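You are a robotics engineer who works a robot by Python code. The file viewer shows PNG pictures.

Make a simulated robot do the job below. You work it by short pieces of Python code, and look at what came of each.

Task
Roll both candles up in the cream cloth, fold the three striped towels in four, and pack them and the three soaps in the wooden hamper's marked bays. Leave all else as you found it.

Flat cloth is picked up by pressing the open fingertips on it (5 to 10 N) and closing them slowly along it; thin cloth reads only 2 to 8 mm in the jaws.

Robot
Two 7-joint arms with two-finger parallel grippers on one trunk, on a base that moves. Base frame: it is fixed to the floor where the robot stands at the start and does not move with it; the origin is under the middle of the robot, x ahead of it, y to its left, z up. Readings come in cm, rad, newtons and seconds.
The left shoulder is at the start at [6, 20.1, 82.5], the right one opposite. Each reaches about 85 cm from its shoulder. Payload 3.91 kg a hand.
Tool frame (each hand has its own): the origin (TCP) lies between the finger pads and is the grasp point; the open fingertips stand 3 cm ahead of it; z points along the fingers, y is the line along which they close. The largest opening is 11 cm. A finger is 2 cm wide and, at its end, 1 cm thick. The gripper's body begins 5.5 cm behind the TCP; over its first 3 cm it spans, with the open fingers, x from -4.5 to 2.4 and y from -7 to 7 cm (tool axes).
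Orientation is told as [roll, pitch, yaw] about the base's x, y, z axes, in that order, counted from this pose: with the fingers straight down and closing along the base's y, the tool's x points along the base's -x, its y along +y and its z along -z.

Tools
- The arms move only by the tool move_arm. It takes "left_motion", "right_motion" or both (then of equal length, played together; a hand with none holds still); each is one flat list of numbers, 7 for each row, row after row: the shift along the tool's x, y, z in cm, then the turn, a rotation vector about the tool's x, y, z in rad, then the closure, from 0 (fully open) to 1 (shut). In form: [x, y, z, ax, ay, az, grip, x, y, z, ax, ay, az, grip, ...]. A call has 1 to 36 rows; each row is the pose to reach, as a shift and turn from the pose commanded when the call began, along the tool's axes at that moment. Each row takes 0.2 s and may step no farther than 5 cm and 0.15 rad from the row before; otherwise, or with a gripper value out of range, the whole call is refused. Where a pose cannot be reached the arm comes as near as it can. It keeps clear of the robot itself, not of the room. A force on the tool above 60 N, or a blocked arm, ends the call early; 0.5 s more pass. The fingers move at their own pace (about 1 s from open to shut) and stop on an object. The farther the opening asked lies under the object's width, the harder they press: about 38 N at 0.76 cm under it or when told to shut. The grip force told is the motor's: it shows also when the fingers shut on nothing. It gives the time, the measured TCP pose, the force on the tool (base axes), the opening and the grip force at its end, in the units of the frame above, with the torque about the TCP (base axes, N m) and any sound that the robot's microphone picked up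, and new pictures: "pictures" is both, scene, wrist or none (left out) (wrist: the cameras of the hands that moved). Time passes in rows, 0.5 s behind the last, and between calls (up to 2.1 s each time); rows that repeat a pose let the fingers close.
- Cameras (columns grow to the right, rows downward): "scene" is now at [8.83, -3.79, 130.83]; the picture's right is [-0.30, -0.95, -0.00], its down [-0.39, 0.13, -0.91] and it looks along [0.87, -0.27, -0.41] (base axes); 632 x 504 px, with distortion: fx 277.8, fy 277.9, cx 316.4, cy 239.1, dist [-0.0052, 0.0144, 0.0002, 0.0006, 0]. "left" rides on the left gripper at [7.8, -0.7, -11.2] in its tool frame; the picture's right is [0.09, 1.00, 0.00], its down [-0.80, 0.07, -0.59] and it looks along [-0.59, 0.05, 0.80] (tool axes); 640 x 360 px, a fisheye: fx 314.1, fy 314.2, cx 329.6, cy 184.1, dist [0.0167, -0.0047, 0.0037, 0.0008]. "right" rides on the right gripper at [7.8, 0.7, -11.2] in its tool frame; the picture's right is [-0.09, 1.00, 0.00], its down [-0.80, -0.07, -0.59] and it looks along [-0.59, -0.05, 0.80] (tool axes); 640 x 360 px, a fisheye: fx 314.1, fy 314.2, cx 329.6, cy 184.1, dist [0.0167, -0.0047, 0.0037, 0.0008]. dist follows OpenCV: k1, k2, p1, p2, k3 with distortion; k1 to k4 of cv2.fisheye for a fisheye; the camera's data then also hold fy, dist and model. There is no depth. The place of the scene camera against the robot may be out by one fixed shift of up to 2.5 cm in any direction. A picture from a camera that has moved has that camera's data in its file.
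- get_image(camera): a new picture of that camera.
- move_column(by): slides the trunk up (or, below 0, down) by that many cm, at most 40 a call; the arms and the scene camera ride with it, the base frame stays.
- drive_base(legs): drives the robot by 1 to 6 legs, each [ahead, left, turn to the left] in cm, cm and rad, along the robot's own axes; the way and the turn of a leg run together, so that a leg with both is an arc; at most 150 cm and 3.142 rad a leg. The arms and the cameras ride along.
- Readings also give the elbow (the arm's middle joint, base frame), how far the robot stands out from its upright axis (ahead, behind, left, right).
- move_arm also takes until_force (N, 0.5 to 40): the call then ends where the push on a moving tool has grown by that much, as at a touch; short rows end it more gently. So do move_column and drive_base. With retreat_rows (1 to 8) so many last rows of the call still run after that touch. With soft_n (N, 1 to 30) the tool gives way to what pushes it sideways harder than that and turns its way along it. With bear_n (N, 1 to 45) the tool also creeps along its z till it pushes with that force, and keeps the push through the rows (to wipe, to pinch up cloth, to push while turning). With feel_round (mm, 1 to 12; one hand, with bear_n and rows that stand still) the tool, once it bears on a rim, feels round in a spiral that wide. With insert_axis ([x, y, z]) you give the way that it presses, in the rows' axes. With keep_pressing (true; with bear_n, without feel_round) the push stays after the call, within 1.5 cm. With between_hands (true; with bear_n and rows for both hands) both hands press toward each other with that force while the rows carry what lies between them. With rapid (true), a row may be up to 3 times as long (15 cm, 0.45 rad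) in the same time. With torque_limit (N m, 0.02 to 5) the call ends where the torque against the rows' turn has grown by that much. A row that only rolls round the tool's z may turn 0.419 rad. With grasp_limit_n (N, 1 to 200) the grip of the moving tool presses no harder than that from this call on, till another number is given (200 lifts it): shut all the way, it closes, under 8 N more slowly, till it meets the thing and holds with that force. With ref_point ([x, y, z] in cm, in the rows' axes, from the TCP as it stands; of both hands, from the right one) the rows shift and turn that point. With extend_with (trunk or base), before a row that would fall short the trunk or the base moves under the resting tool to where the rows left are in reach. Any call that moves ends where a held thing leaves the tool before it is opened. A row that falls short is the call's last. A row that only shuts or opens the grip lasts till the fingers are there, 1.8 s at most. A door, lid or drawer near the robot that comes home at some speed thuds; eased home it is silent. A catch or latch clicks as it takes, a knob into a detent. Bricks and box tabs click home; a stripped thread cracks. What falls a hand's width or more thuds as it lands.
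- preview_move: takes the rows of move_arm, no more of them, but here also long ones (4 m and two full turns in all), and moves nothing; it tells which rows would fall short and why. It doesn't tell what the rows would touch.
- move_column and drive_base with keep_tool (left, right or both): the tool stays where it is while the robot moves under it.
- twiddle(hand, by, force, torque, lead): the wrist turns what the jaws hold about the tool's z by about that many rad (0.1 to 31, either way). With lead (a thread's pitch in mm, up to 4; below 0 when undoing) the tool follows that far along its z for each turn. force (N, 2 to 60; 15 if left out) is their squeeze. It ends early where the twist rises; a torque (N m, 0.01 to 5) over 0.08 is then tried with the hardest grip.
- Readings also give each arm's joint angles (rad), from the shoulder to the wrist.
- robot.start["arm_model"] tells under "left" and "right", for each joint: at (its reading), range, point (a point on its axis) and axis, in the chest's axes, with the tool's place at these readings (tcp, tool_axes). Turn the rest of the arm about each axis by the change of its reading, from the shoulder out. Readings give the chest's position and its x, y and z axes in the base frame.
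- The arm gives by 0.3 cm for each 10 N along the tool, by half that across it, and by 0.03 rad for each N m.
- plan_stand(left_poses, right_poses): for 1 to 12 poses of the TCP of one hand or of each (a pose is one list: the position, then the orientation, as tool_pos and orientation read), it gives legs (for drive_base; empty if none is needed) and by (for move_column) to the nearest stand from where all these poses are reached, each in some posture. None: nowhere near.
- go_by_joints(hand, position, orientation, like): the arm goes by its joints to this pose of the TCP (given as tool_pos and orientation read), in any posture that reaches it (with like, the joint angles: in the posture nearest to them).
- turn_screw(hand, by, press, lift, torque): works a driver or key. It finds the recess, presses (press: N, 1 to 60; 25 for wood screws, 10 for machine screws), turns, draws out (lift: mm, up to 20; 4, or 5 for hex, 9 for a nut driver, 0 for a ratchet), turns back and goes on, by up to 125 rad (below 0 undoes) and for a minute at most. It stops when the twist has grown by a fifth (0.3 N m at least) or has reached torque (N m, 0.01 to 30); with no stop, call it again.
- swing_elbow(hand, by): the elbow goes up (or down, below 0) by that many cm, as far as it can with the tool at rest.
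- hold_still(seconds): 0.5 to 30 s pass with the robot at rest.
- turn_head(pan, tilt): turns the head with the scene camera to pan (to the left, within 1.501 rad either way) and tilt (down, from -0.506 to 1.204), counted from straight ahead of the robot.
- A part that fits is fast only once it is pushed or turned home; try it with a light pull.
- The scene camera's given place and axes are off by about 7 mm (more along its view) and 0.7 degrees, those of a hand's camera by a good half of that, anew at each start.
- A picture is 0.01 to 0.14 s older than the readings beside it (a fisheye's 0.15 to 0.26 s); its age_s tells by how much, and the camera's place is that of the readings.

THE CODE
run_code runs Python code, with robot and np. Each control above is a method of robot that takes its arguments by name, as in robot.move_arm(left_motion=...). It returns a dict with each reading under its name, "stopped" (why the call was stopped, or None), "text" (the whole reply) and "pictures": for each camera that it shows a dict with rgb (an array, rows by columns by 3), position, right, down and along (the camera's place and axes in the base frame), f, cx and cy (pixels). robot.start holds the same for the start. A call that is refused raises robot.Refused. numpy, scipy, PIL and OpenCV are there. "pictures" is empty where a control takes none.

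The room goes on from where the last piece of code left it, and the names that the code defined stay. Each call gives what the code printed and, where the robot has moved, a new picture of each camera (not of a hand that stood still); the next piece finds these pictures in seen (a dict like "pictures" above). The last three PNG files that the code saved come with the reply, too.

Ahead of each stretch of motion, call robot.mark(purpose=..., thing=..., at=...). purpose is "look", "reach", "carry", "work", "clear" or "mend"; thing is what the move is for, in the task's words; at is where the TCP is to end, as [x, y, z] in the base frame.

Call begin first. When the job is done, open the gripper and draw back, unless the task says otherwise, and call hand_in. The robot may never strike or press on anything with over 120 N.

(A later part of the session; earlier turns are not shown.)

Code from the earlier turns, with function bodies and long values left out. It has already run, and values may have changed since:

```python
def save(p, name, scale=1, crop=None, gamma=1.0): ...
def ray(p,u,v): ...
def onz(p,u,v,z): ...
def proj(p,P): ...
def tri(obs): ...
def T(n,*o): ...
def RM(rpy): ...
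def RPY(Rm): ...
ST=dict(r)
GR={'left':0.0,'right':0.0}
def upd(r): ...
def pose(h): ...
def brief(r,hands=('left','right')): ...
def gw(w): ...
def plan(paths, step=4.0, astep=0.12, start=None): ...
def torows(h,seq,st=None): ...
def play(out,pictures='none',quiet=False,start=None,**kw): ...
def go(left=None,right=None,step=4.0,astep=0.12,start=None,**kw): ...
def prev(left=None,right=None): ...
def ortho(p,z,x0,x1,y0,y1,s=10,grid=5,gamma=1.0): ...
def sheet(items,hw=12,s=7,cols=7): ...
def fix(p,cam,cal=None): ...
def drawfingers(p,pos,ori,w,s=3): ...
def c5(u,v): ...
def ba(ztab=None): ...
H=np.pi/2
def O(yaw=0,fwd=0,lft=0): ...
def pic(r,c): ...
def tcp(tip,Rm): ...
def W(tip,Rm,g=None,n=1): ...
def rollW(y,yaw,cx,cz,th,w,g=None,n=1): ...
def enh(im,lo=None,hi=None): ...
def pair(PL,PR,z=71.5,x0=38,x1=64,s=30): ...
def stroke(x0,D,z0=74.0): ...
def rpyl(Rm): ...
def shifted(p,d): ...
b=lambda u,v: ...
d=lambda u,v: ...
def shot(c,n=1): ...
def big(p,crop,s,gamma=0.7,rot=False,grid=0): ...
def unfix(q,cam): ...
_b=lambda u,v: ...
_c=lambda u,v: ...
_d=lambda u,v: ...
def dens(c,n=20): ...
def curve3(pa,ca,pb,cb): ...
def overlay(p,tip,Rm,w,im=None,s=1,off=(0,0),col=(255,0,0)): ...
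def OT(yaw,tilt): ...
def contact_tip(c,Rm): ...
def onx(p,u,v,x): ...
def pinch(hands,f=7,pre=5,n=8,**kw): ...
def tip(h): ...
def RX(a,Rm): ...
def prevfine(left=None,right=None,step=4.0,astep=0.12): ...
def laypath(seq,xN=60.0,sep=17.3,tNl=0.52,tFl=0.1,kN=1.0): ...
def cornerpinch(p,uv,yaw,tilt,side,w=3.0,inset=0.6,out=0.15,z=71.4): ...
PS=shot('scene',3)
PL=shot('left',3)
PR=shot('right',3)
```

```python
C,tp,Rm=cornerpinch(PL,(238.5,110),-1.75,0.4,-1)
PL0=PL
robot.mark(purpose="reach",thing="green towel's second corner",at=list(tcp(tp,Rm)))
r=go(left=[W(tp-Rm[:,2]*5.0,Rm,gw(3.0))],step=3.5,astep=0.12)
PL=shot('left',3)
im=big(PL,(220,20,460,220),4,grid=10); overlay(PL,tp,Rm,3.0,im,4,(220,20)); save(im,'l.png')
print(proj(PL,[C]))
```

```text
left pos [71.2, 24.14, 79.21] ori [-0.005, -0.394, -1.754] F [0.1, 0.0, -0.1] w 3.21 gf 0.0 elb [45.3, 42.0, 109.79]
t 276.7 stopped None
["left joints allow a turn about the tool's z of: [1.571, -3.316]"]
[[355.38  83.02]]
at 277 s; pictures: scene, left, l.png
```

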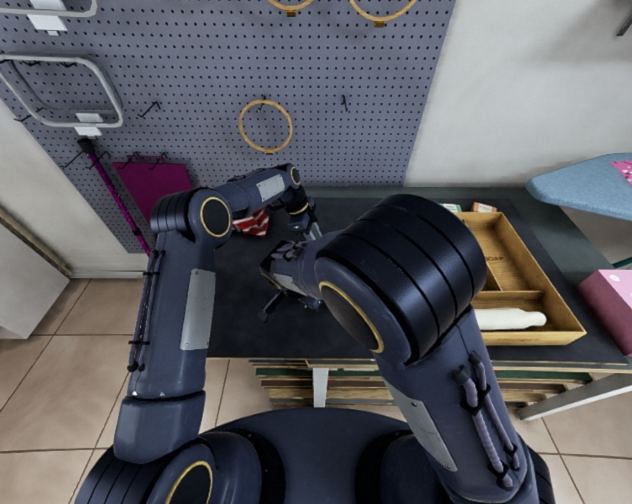

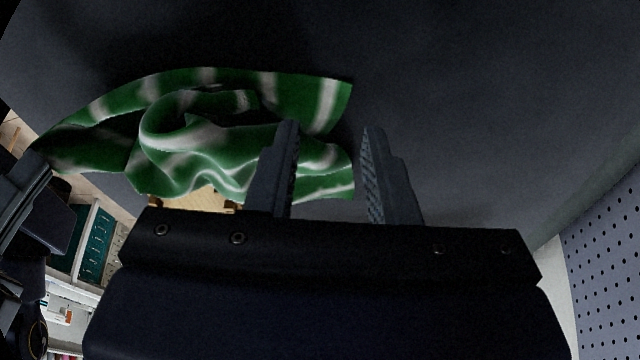

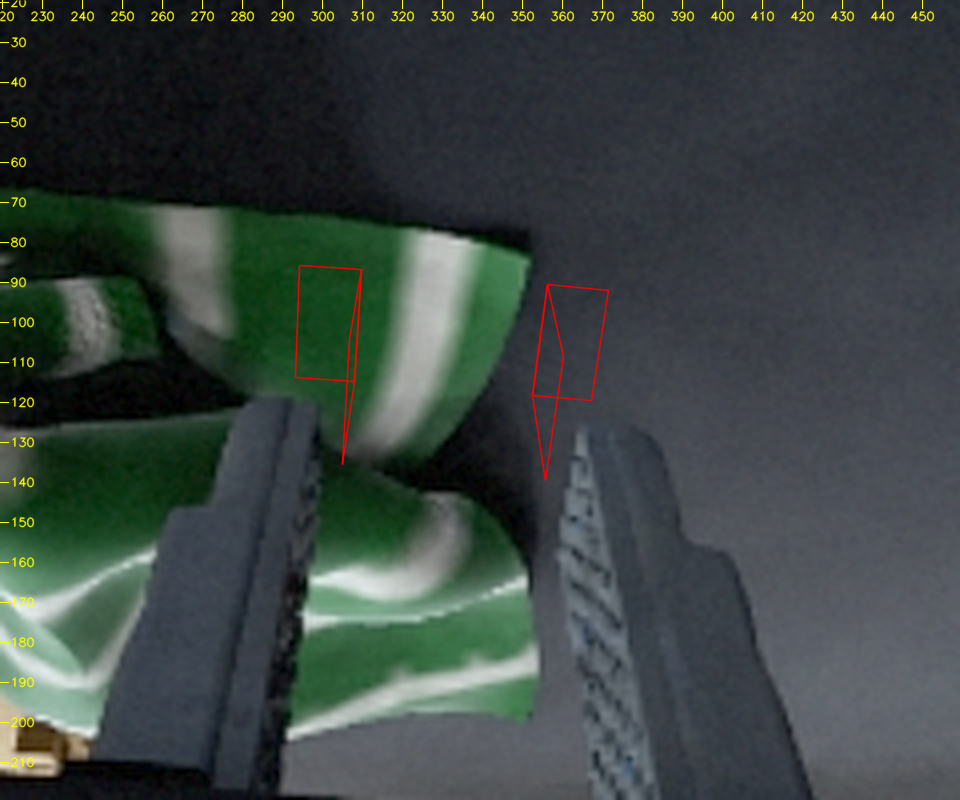

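```python
T('G2',(PL0,238.5,110),(PL,351.5,84))
C,tp,Rm=cornerpinch(PL,(351.5,84),-1.75,0.4,-1,z=71.45)
print(C,tp)
r=go(left=[W(tp+[0,0,1.0],Rm,gw(3.0),2),W(tp+[0,0,0.05],Rm,gw(3.0),2)],pictures='none')
r=pinch(['left'],f=6,pre=4)
PL=shot('left',3)
save(big(PL,(220,40,460,230),4,grid=10),'l.png')
```

```text
G2 [72.03 22.73 71.78] [0.06, 0.06]
[72.   22.35 71.45] [70.4  21.1  71.89]
left pos [70.55, 22.25, 74.65] ori [0.005, -0.403, -1.747] F [0.5, 0.0, 0.3] w 3.21 gf 0.0 elb [46.1, 40.8, 108.0]
t 277.8 stopped None
["left joints allow a turn about the tool's z of: [1.745, -2.094]"]
left pos [70.52, 21.91, 74.5] ori [-0.003, -0.405, -1.744] F [-1.8, 1.8, 7.8] w 0.24 gf 15.9 elb [46.2, 40.6, 107.7]
t 285.9 stopped None
["left joints allow a turn about the tool's z of: [1.745, -1.92]"]
at 286 s; pictures: scene, left, l.png
```

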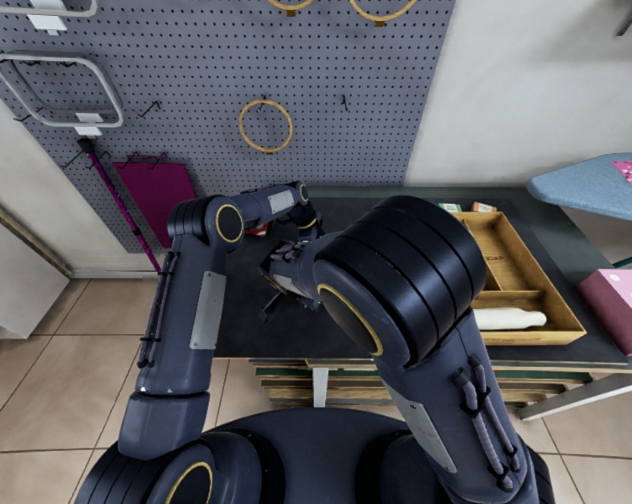

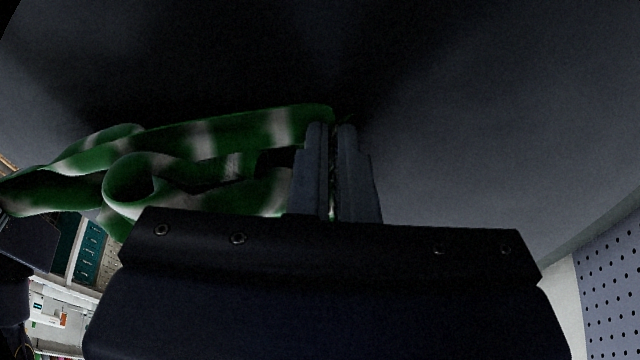

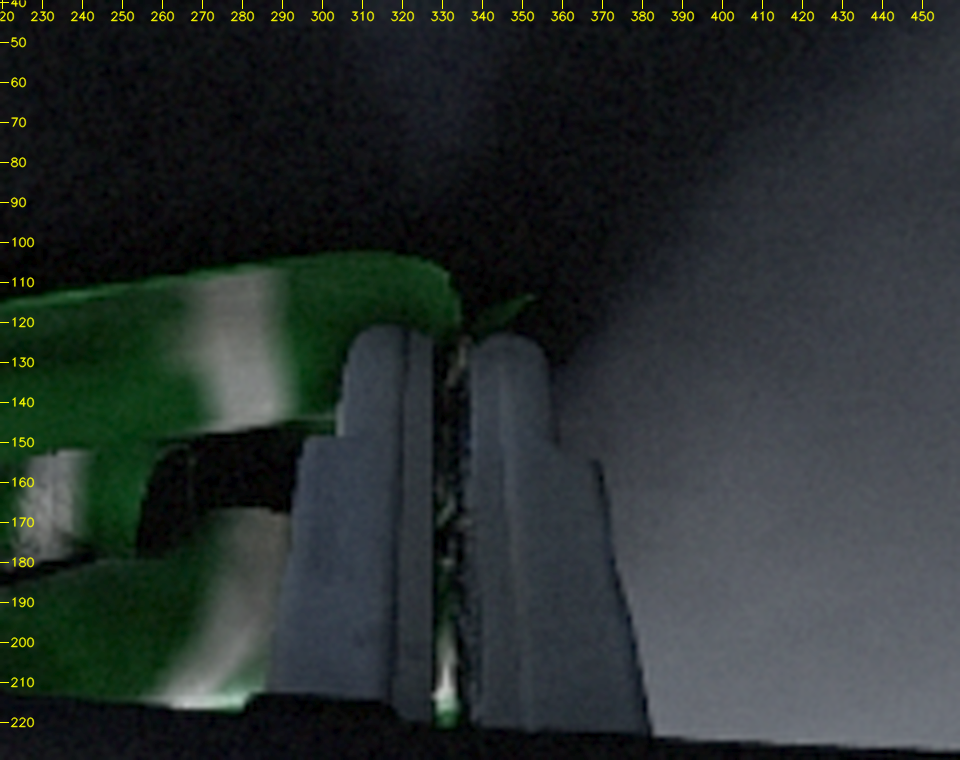

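```python
def pair(cx,cy,a,d,zl,zr): 
    e=np.array([np.cos(a),np.sin(a)])*d/2
    return [cx+e[0],cy+e[1],zl],[cx-e[0],cy-e[1],zr]
L=[];Rr=[]
for cx,cy,a,d,zl,zr,yl,yr,tl,tr in [(60.5,24.5,-0.03,20.5,79,82,-1.6,-0.6,0.4,0.3),(62,28,0.55,21.5,90,91,-1.05,-0.5,0.45,0.4),(62,29,1.15,22.5,102,102,-0.45,-0.25,0.6,0.6),(60,29,H,23.6,114,114,0,0,0.8,0.8)]:
    l,r_=pair(cx,cy,a,d,zl,zr); L.append(W(l,OT(yl,tl),1.0)); Rr.append(W(r_,OT(yr,tr),1.0))
ok=prevfine(L,Rr,step=2.5)
if ok:
    robot.mark(purpose="work",thing="green towel (lift and spread)",at=list(L[-1][0]))
    r=go(L,Rr,step=2.5)
    PS=shot('scene',2); save(big(PS,(120,60,520,420),3),'s.png')
```

```text
every row is in reach
left pos [57.66, 40.48, 115.84] ori [-0.007, -0.808, 0.004] F [-0.3, -4.8, 0.3] w 0.24 gf 16.3 elb [14.6, 53.8, 127.0]
right pos [58.01, 17.38, 116.18] ori [0.005, -0.796, 0.007] F [0.0, 4.8, -0.7] w 0.22 gf 38.1 elb [18.1, -1.4, 128.8]
t 290.8 stopped None
["left joints allow a turn about the tool's z of: [3.491, -2.443]", "right joints allow a turn about the tool's z of: [2.793, -3.84]"]
at 291 s; pictures: scene, right, left, s.png
```

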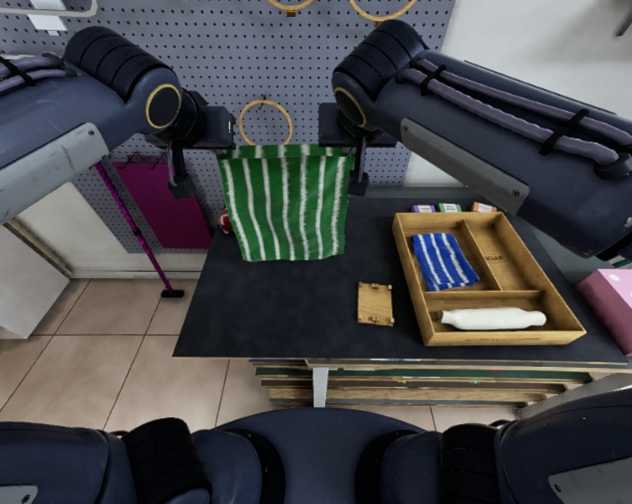

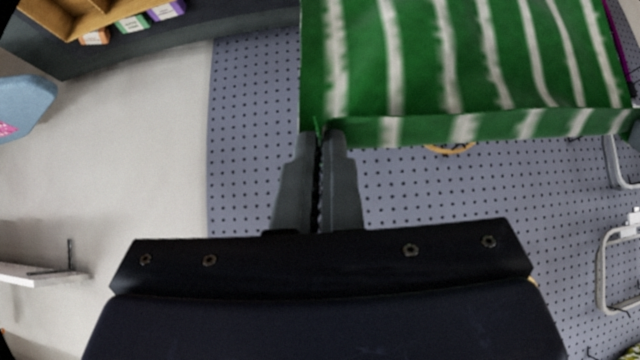

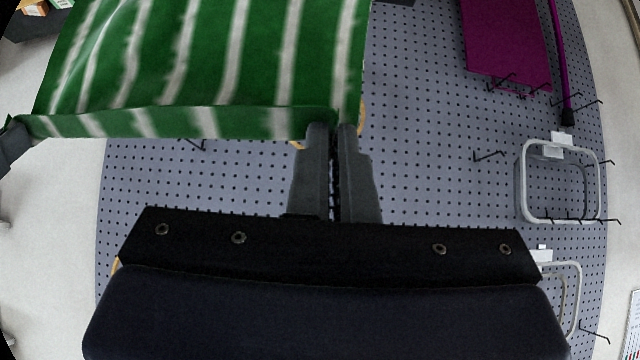

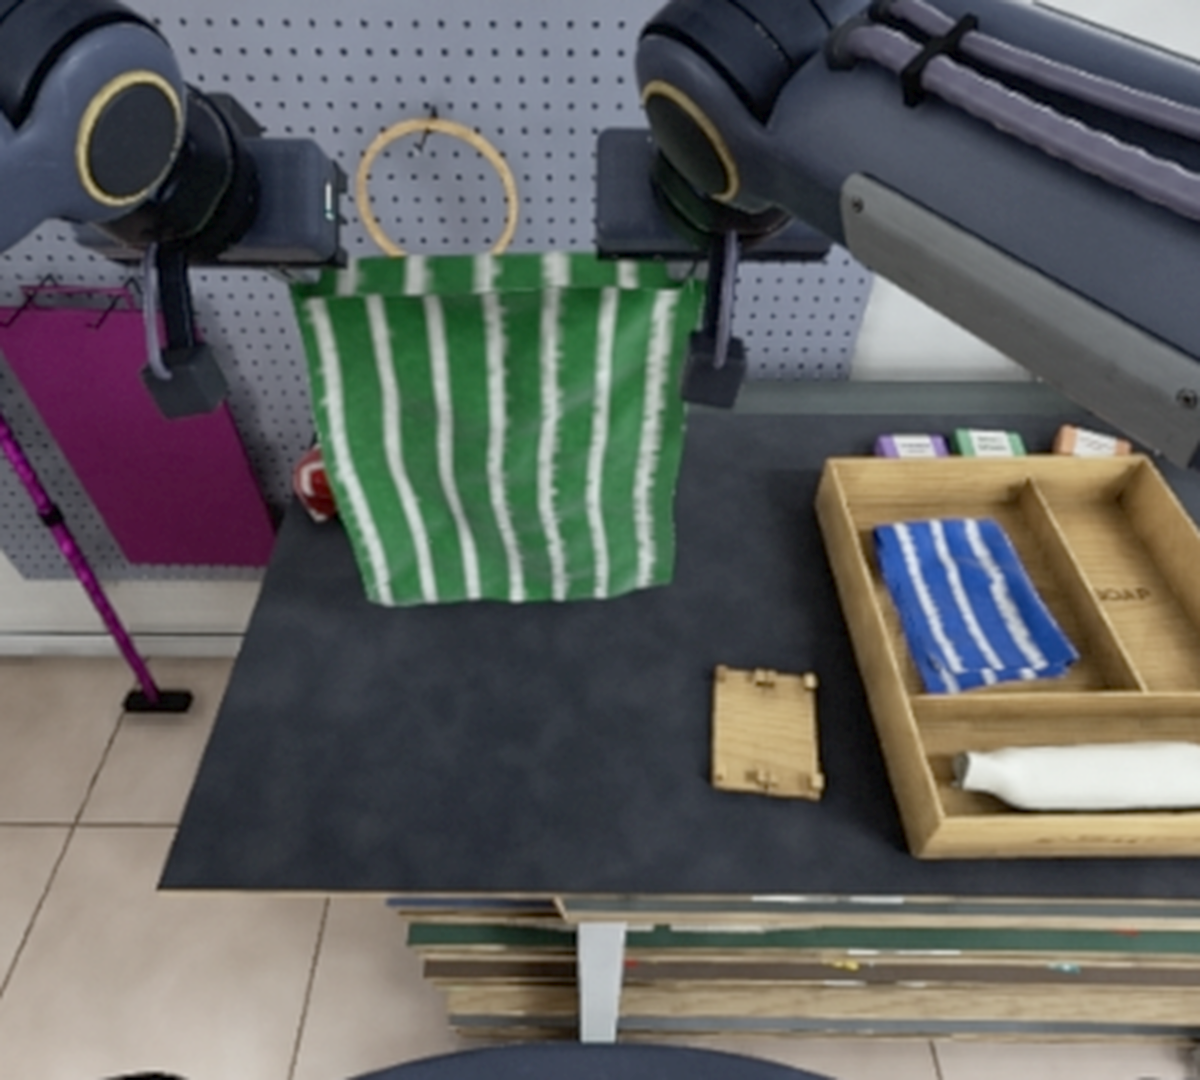

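```python
for x in (58,60,62):
    print(x,onx(PS,120+372/3,60+602/3,x),onx(PS,120+670/3,60+582/3,x),onx(PS,120+520/3,60+601/3,x))
print(tip('left'),tip('right'),PS['position'])
```

```text
58 [58.   41.66 83.2 ] [58.   16.56 86.41] [58.   29.03 83.61]
60 [60.   42.54 80.6 ] [60.   16.28 83.95] [60.   29.32 81.02]
62 [62.   43.41 77.99] [62.   15.99 81.5 ] [62.   29.61 78.44]
[ 59.83  40.47 113.77] [ 60.15  17.41 114.08] [ 14.77  22.75 139.5 ]
at 291 s; pictures: none, as the robot has not moved
```

```python
def zpath(seq,cy,d,g=1.0,skew=0.0):
    L=[W([x+skew/2,cy+d/2,z],OT(0,t),g,n) for x,z,t,n in seq]; Rr=[W([x-skew/2,cy-d/2,z],OT(0,t),g,n) for x,z,t,n in seq]
    return L,Rr
L,Rr=zpath([(46,113.5,0.45,5),(42,112,0.35,3),(41.5,109.5,0.3,3)],30,22.9)
if prevfine(L,Rr,step=3):
    robot.mark(purpose="work",thing="green towel (lay out for the first fold)",at=list(L[-1][0]))
    r=go(L,Rr,step=3)
    PS=shot('scene',2); PL=shot('left',2); PR=shot('right',2); save(big(PS,(120,150,520,450),3),'s.png')
```

```text
every row is in reach
left pos [40.52, 41.57, 112.43] ori [0.005, -0.297, 0.002] F [-0.1, -3.9, 0.3] w 0.24 gf 16.7 elb [10.0, 59.0, 124.1]
right pos [40.58, 18.57, 112.37] ori [0.0, -0.307, -0.002] F [0.0, 4.0, -0.5] w 0.22 gf 37.8 elb [15.7, -6.3, 128.1]
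t 295.6 stopped None
["left joints allow a turn about the tool's z of: [4.014, -2.443]", "right joints allow a turn about the tool's z of: [2.094, -3.84]"]
at 296 s; pictures: scene, right, left, s.png
```

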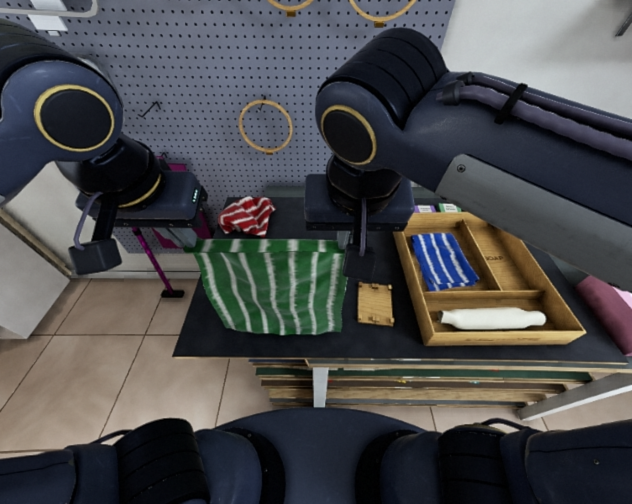

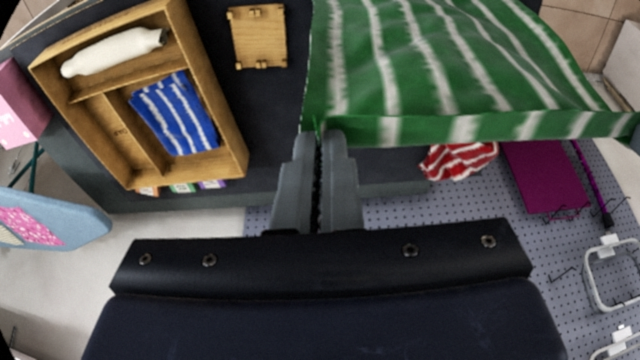

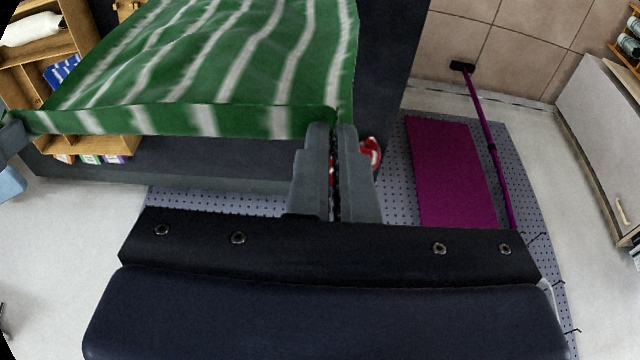

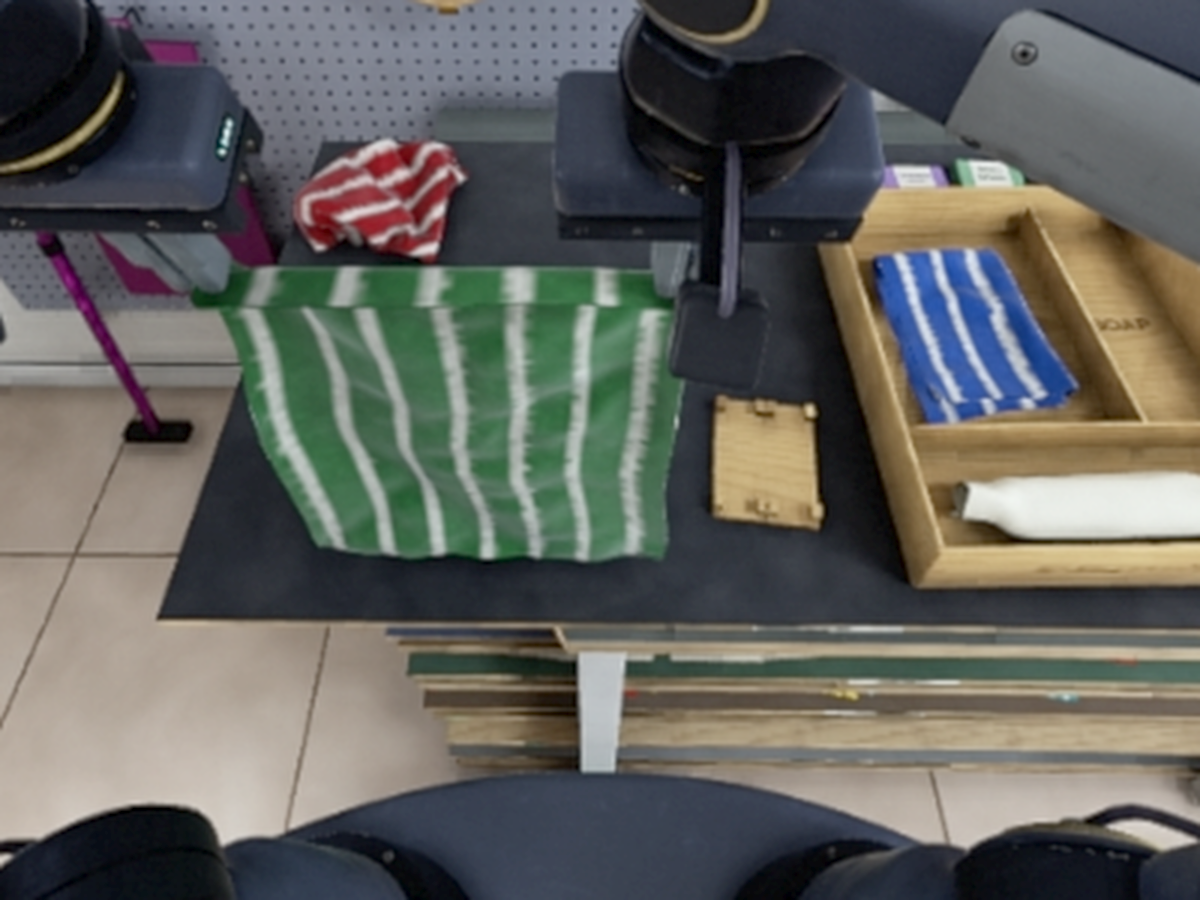

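```python
for z in (71.4,73,75): print(z,onz(PS,120+318/3,150+543/3,z),onz(PS,120+664/3,150+556/3,z))
L,Rr=zpath([(42.2,107.5,0.3,2),(44,104.5,0.27,3),(48.5,99.5,0.25,4),(56.5,92.5,0.22,5),(65,85.5,0.2,5),(70,83,0.2,3)],30,22.7)
if prevfine(L,Rr,step=3):
    r=go(L,Rr,step=3)
    PS=shot('scene',3); PL=shot('left',2); PR=shot('right',2); save(ortho(PS,71.4,35,85,5,55,s=16,gamma=0.7),'o.png')
```

```text
71.4 [44.5  45.96 71.4 ] [43.82 16.66 71.4 ]
73 [43.8  45.42 73.  ] [43.14 16.8  73.  ]
75 [42.92 44.73 75.  ] [42.28 16.98 75.  ]
every row is in reach
left pos [69.44, 41.32, 85.68] ori [0.003, -0.197, -0.007] F [0.1, -3.0, -0.2] w 0.24 gf 16.0 elb [37.5, 42.8, 120.4]
right pos [69.27, 18.4, 85.55] ori [0.0, -0.197, -0.007] F [0.0, 2.8, -0.4] w 0.22 gf 38.3 elb [37.9, 9.8, 118.8]
t 302.1 stopped None
["left joints allow a turn about the tool's z of: [3.491, -3.491]", "right joints allow a turn about the tool's z of: [3.142, -3.84]"]
at 302 s; pictures: scene, right, left, o.png
```

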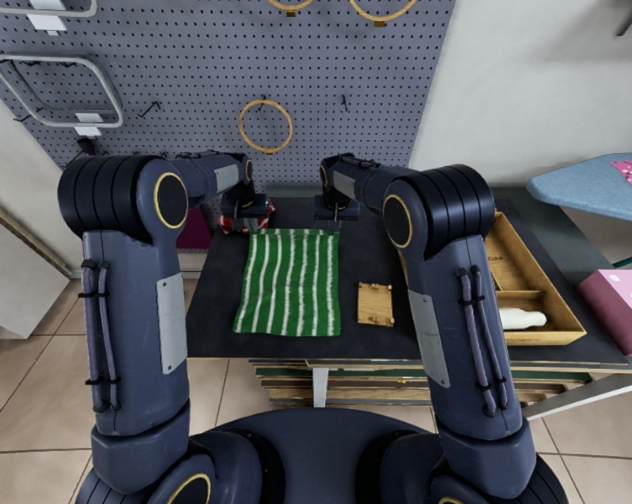

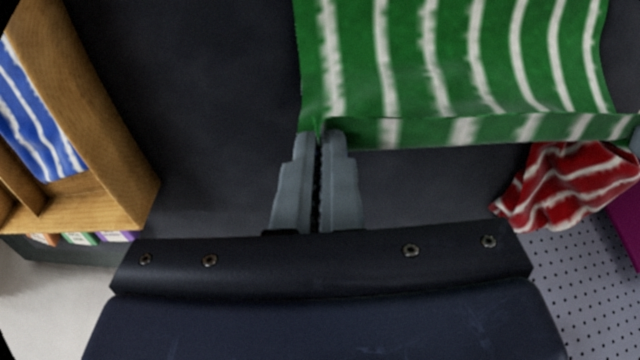

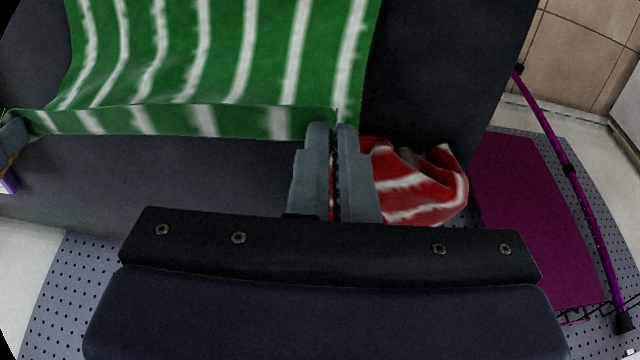

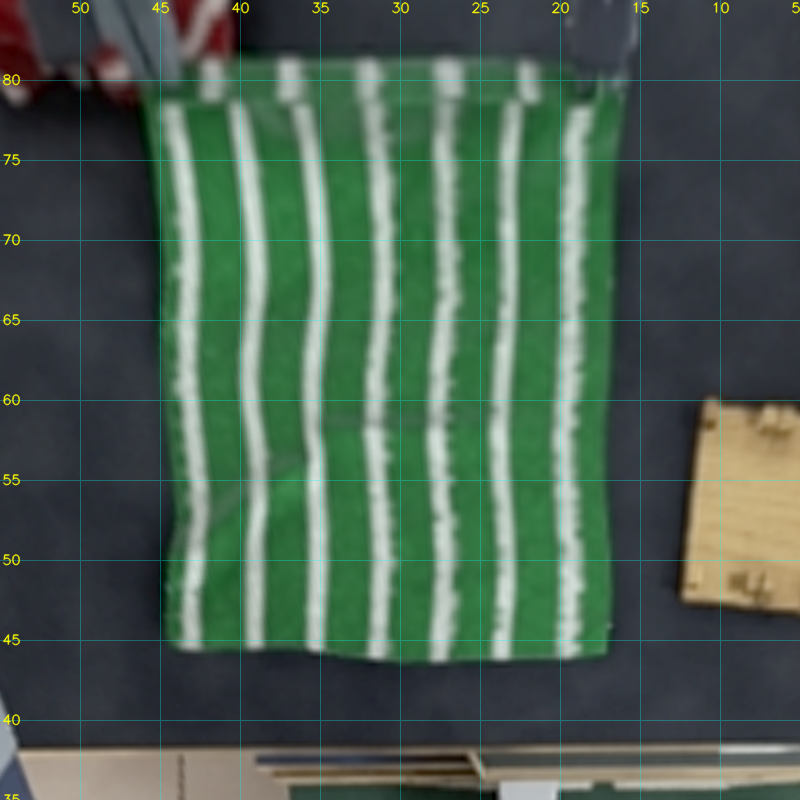

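```python
L,Rr=zpath([(63,81.5,0.22,4),(55,78.5,0.25,4),(50.5,76.2,0.28,3),(47.8,74.6,0.3,3)],30.8,22.6)
if prevfine(L,Rr,step=3):
    robot.mark(purpose="work",thing="green towel (first fold)",at=list(L[-1][0]))
    r=go(L,Rr,step=3)
    PS=shot('scene',3); PL=shot('left',3); PR=shot('right',3)
    a=ortho(PL,71.4,38,68,10,52,s=16,gamma=0.6); b=ortho(PR,71.4,38,68,10,52,s=16,gamma=0.7); c=ortho(PS,71.4,38,68,10,52,s=16,gamma=0.7)
    save(np.vstack([a,b,c]),'o.png')
```

```text
every row is in reach
left pos [46.93, 42.12, 77.58] ori [-0.002, -0.3, 0.005] F [-0.1, -0.8, 0.1] w 0.24 gf 15.7 elb [28.8, 42.8, 126.1]
right pos [46.9, 19.42, 77.64] ori [-0.004, -0.293, 0.0] F [0.0, 0.8, -0.4] w 0.22 gf 37.8 elb [26.5, 14.31, 124.6]
t 305.3 stopped None
["left joints allow a turn about the tool's z of: [4.189, -4.189]", "right joints allow a turn about the tool's z of: [3.491, -4.712]"]
at 305 s; pictures: scene, right, left, o.png
```

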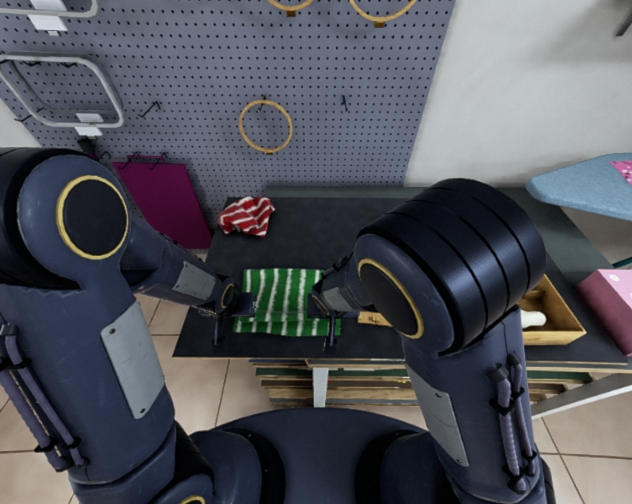

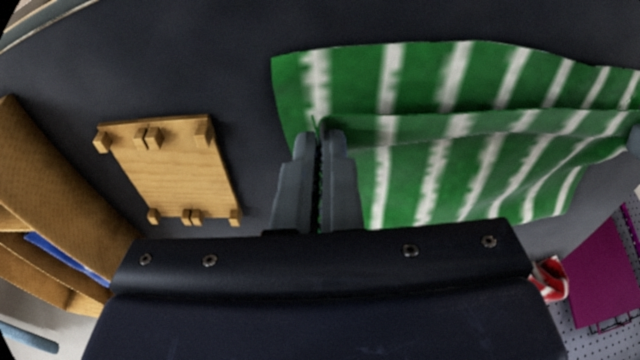

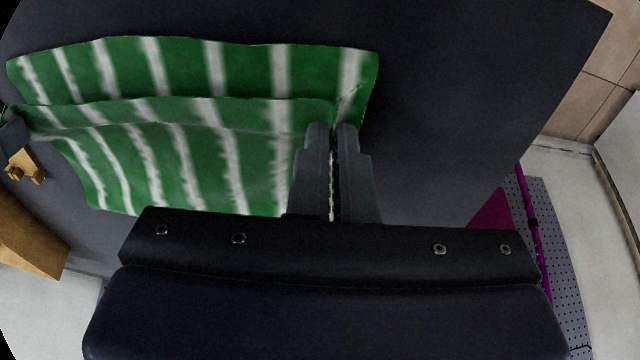

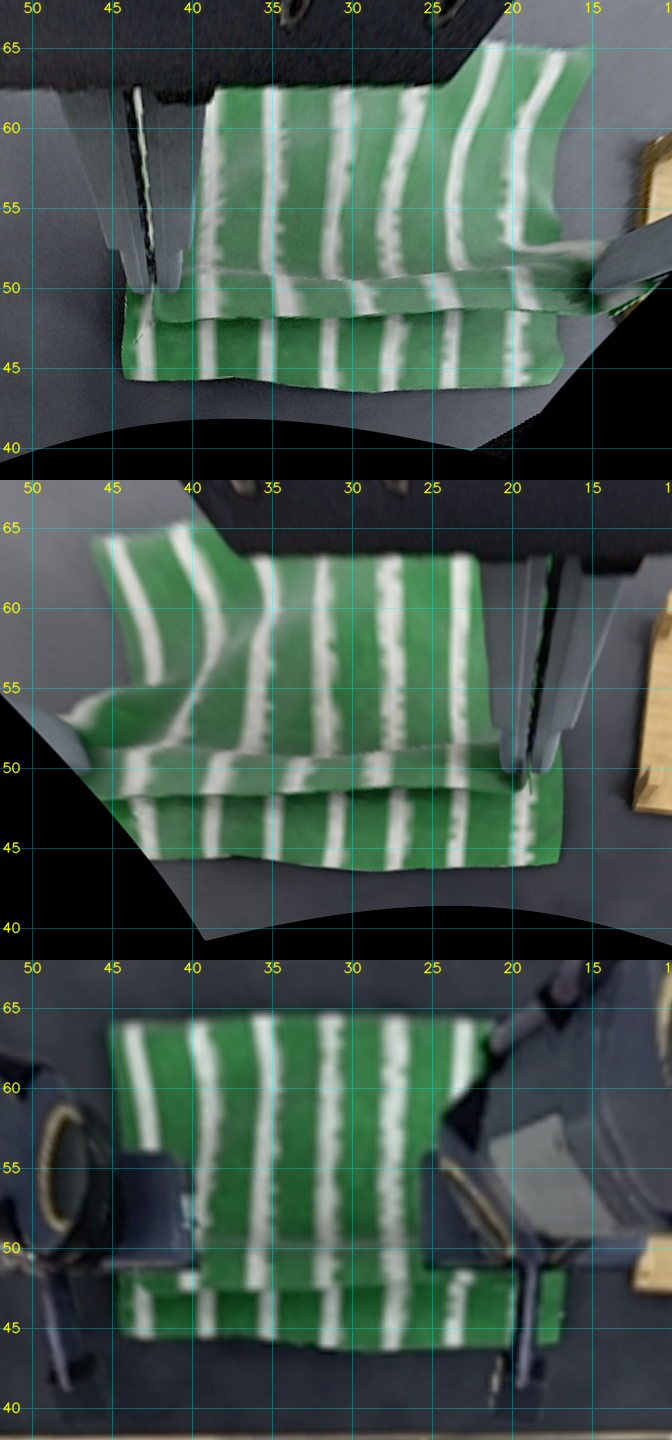

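```python
L,Rr=zpath([(46.9,73.4,0.3,2),(47.3,72.3,0.3,3)],30.8,22.9)
robot.mark(purpose="work",thing="green towel (first fold)",at=list(L[-1][0]))
r=go(L,Rr,step=3,quiet=True)
g=gw(2.6)
L=[W([47.3,30.8+11.6,72.5],OT(0,0.3),g,5),W([47.3,30.8+11.8,75],OT(0,0.3),g,3),W([45,43,82],OT(0,0.35),gw(3.5),3)]
Rr=[W([47.3,30.8-11.6,72.5],OT(0,0.3),g,5),W([47.3,30.8-11.8,75],OT(0,0.3),g,3),W([50,17,82],OT(0,0.3),gw(3.5),3)]
robot.mark(purpose="clear",thing="green towel",at=list(L[-1][0]))
r=go(L,Rr,step=3)
PS=shot('scene',3); PL=shot('left',3); PR=shot('right',3)
a=ortho(PL,71.6,38,68,10,52,s=16,gamma=0.6); b=ortho(PR,71.6,38,68,10,52,s=16,gamma=0.7); c=ortho(PS,71.6,38,68,10,52,s=16,gamma=0.7)
save(np.vstack([a,b,c]),'o.png')
```

```text
left pos [43.99, 43.02, 84.74] ori [0.0, -0.353, -0.005] F [-0.5, -0.3, -0.1] w 3.54 gf 0.0 elb [18.0, 46.7, 128.7]
right pos [49.08, 16.93, 84.85] ori [0.003, -0.298, 0.0] F [0.1, 0.2, -0.4] w 3.54 gf 0.1 elb [23.6, 8.1, 127.4]
t 309.7 stopped None
["left joints allow a turn about the tool's z of: [3.665, -4.189]", "right joints allow a turn about the tool's z of: [3.491, -4.363]"]
at 310 s; pictures: scene, right, left, o.png
```

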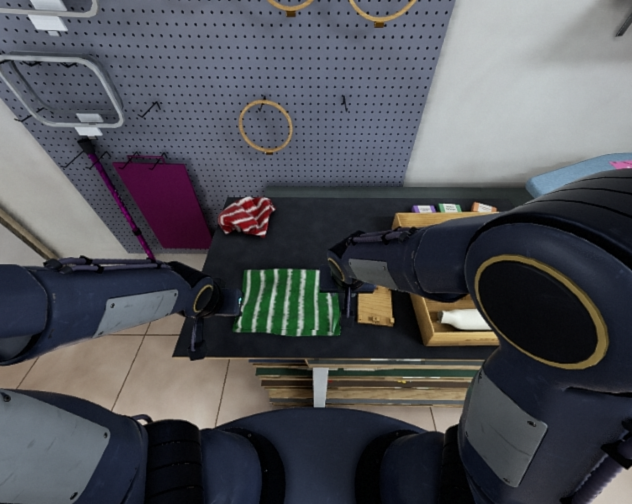

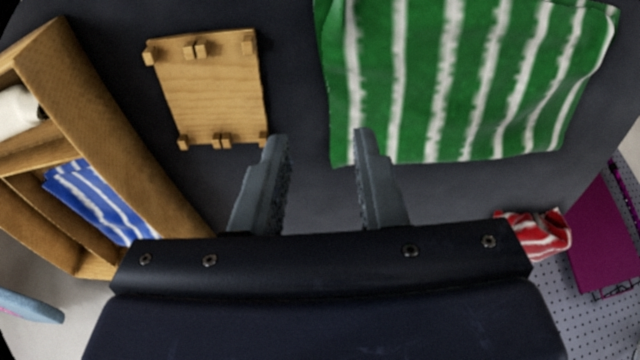

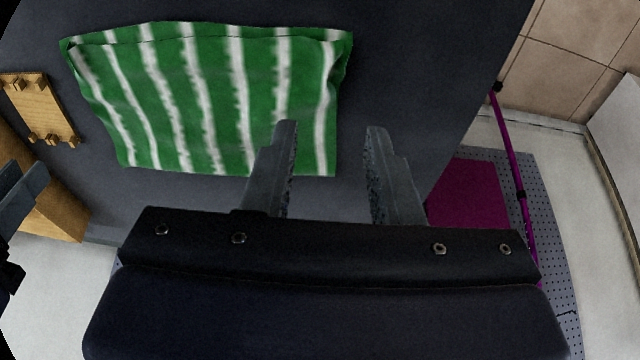

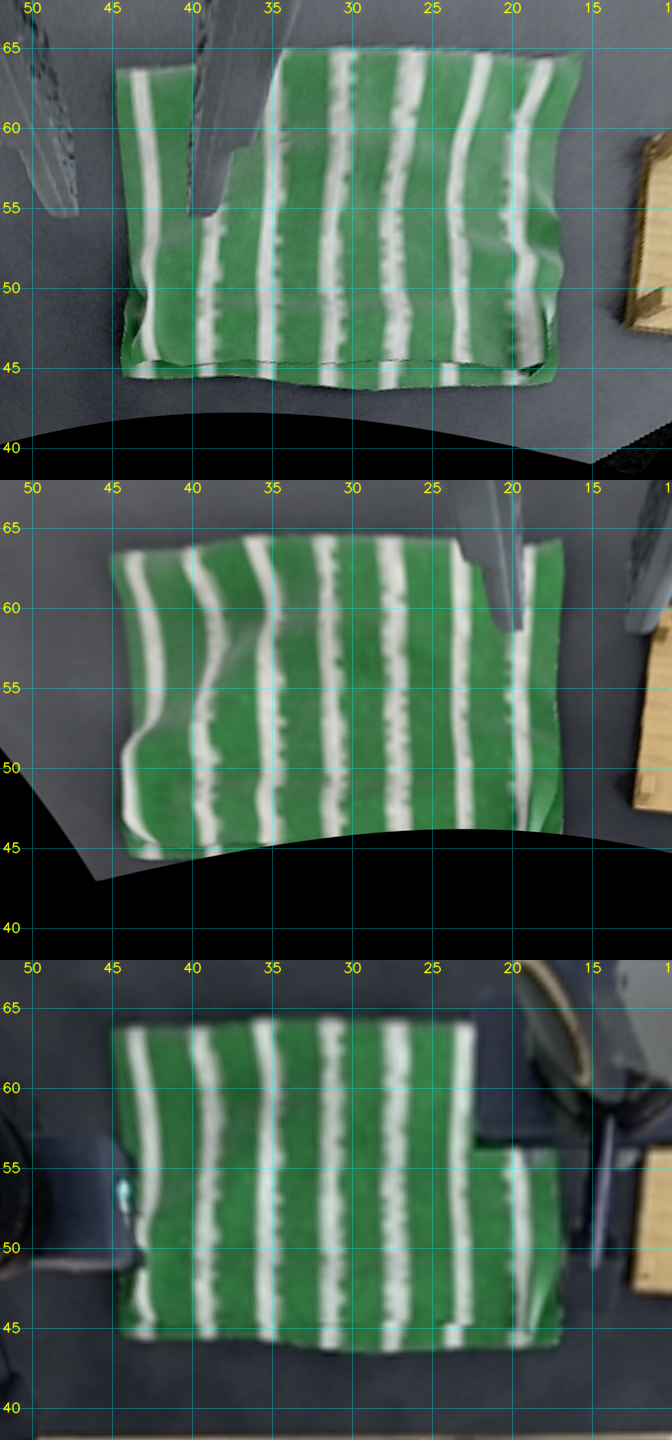

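```python
save(big(PL,(45,10,375,190),4,gamma=0.6,grid=20),'l.png')
save(big(PR,(300,0,640,180),4,gamma=0.7,grid=20),'r.png')
```

```text
at 310 s; pictures: l.png, r.png
```

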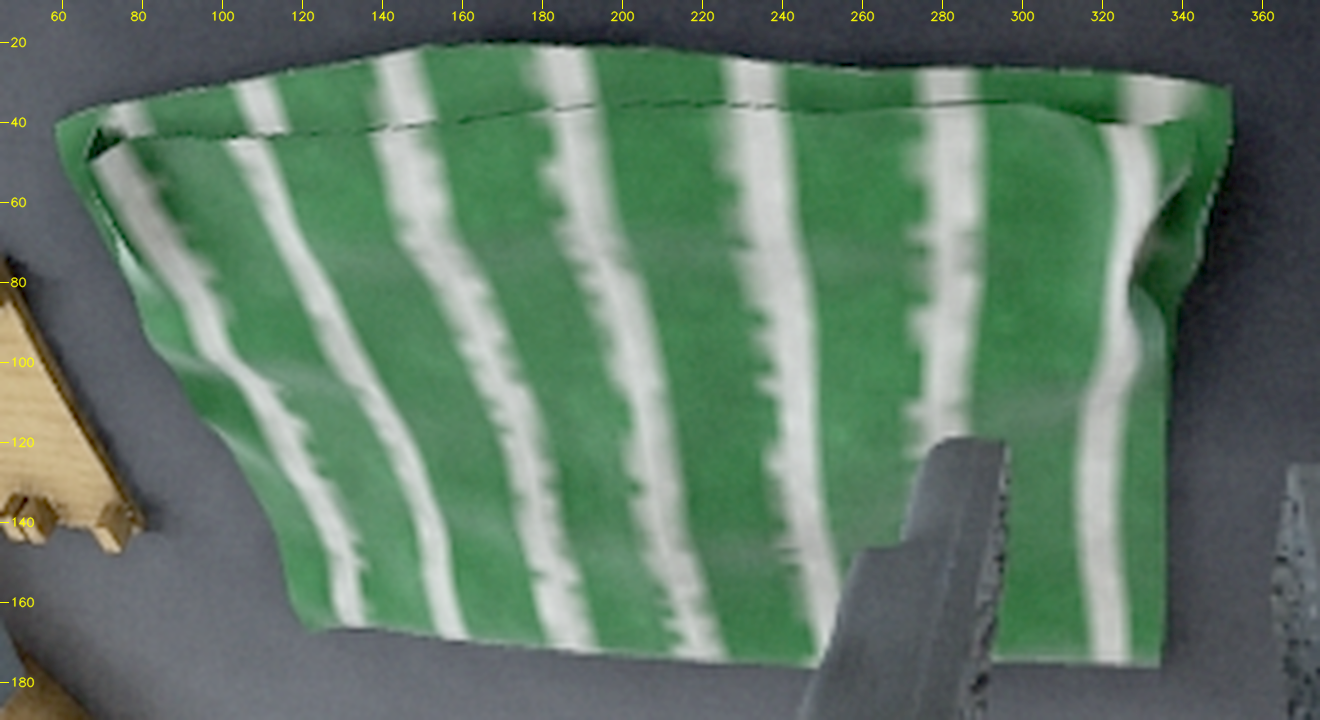

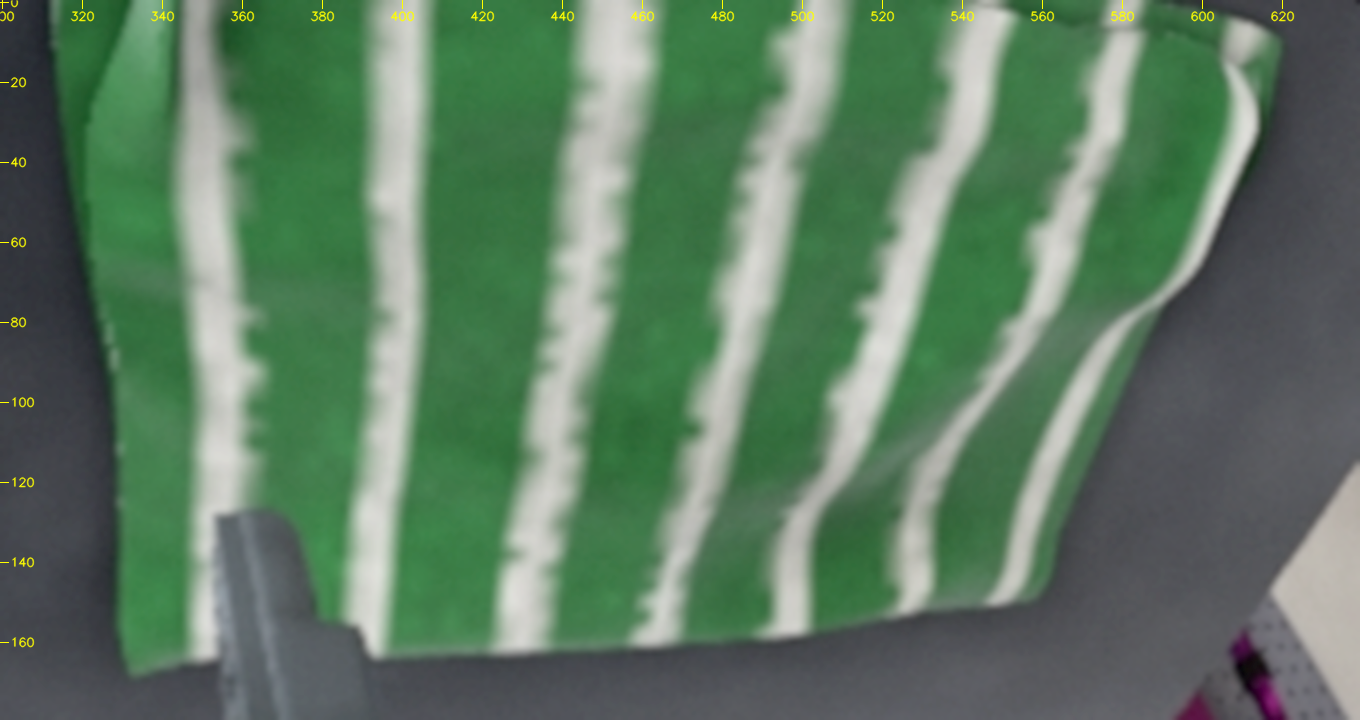

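```python
RN=OT(0,0.55); RF=OT(0,0.25)
cN=np.array([44.65,30.75,71.45]); cF=np.array([61.9,30.85,71.7])
tN=contact_tip(cN,RN); tF=contact_tip(cF,RF); print(tN,tF)
L=[W([44,38,80],OT(0,0.5),gw(4.5)),W(tN-RN[:,2]*3.5,RN,gw(5))]
Rr=[W([59,23,81],RF,gw(4.5)),W(tF-RF[:,2]*3.5,RF,gw(5))]
if prevfine(L+[W(tN,RN)],Rr+[W(tF,RF)],step=3):
    robot.mark(purpose="reach",thing="green towel (middle line, for the second fold)",at=list(tcp(tN,RN)))
    r=go(L,Rr,step=3)
    PL=shot('left',3); PR=shot('right',3)
    im=big(PL,(200,20,460,220),4,grid=10,gamma=0.6); overlay(PL,tN,RN,5.0,im,4,(200,20)); save(im,'l.png')
    im=big(PR,(190,20,450,220),4,grid=10); overlay(PR,tF,RF,5.0,im,4,(190,20)); save(im,'r.png')
```

```text
[45.5  30.75 71.97] [62.87 30.85 71.95]
every row is in reach
left pos [42.1, 30.72, 77.52] ori [0.007, -0.545, -0.007] F [-0.6, -0.1, -0.2] w 5.05 gf 0.1 elb [20.4, 24.7, 123.7]
right pos [61.33, 30.86, 78.29] ori [0.002, -0.253, -0.002] F [0.1, 0.0, -0.2] w 5.05 gf 0.1 elb [34.2, 19.0, 117.1]
t 311.9 stopped None
["left joints allow a turn about the tool's z of: [2.443, -3.665]", "right joints allow a turn about the tool's z of: [0.524, -4.189]"]
at 312 s; pictures: scene, right, left, l.png, r.png
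```

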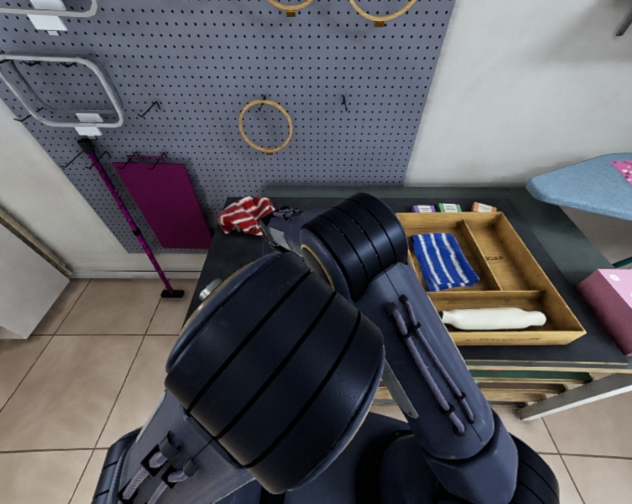

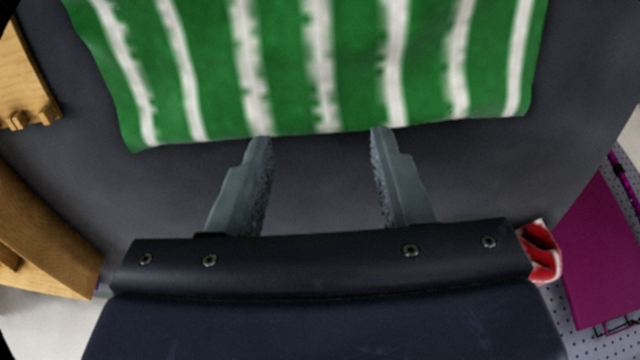

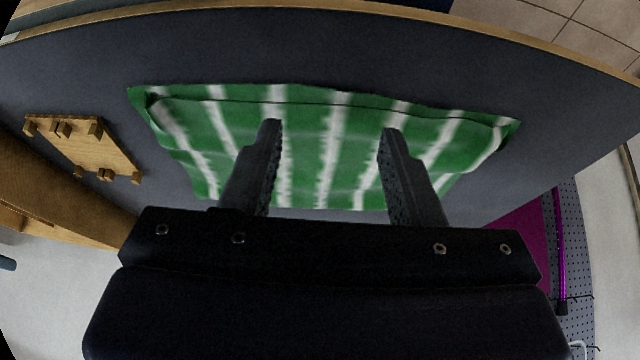

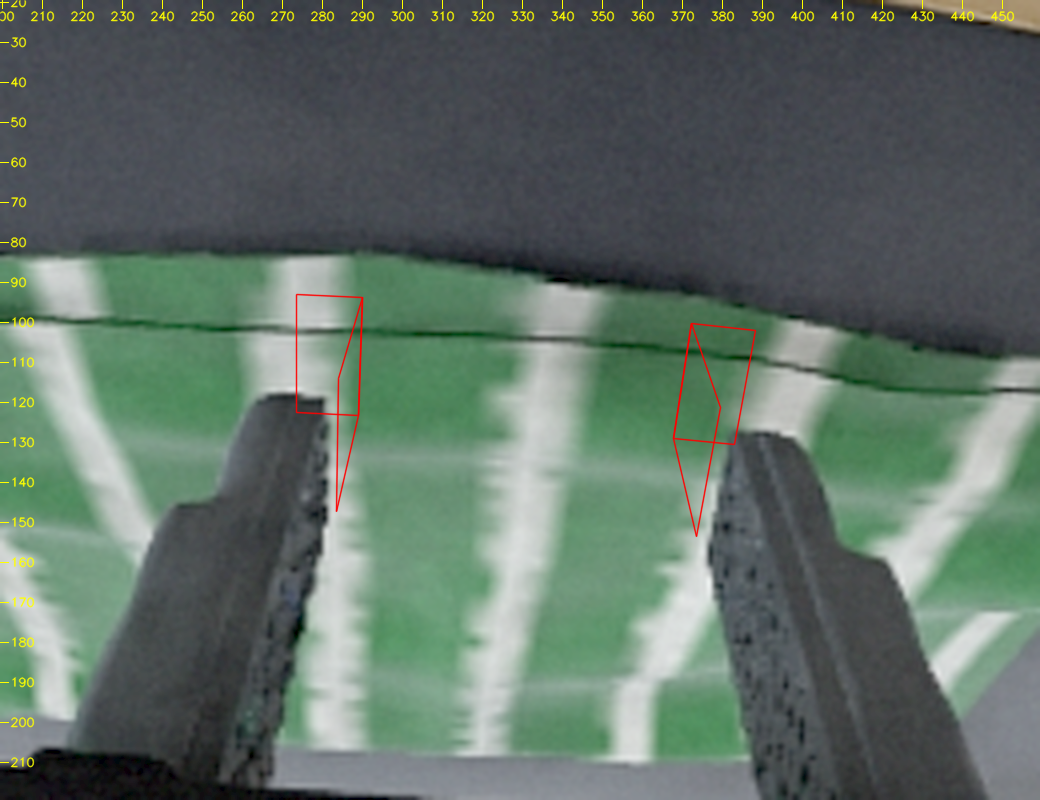

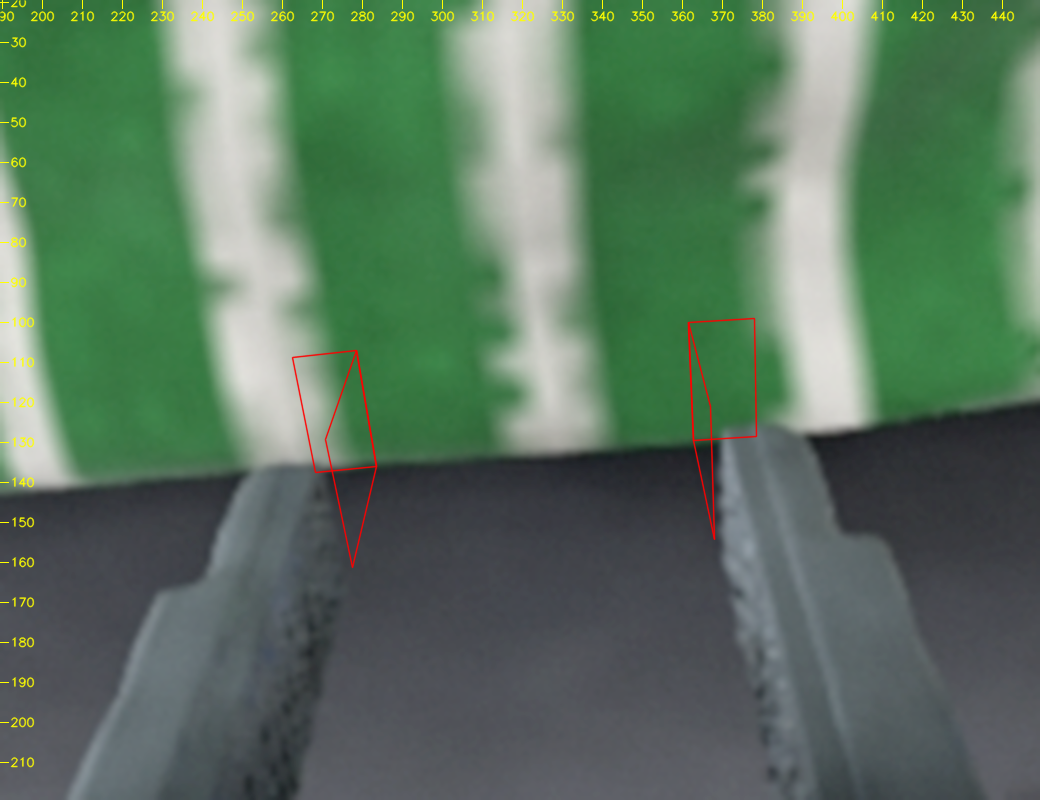

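```python
T('fold',(PR,327,132),(PL,320.5,207))
for z in (71.4,72,72.5,73): print(z,onz(PR,327,132,z),onz(PL,320.5,207,z))
print(onz(PL,341,90,71.4),onz(PL,338,104,71.6),onz(PL,281,83,71.4),onz(PL,380,95,71.4),onz(PL,380,108,71.6))
print(onz(PL,127,88,71.4),onz(PL,520,122,71.4),onz(PR,131,153,72),onz(PR,527,115,72))
```

```text
fold [63.6  31.1  72.43] [0.02, 0.02]
71.4 [64.5  31.06 71.4 ] [66.9  31.19 71.4 ]
72 [63.98 31.1  72.  ] [64.99 31.13 72.  ]
72.5 [63.54 31.12 72.5 ] [63.39 31.08 72.5 ]
73 [63.1  31.15 73.  ] [61.8  31.02 73.  ]
[43.99 31.25 71.4 ] [45.14 31.19 71.6 ] [43.71 27.74 71.4 ] [44.11 33.61 71.4 ] [45.16 33.82 71.6 ]
[44.21 17.19 71.4 ] [44.76 44.17 71.4 ] [63.85 16.41 72.  ] [63.24 44.99 72.  ]
at 312 s; pictures: none, as the robot has not moved
```

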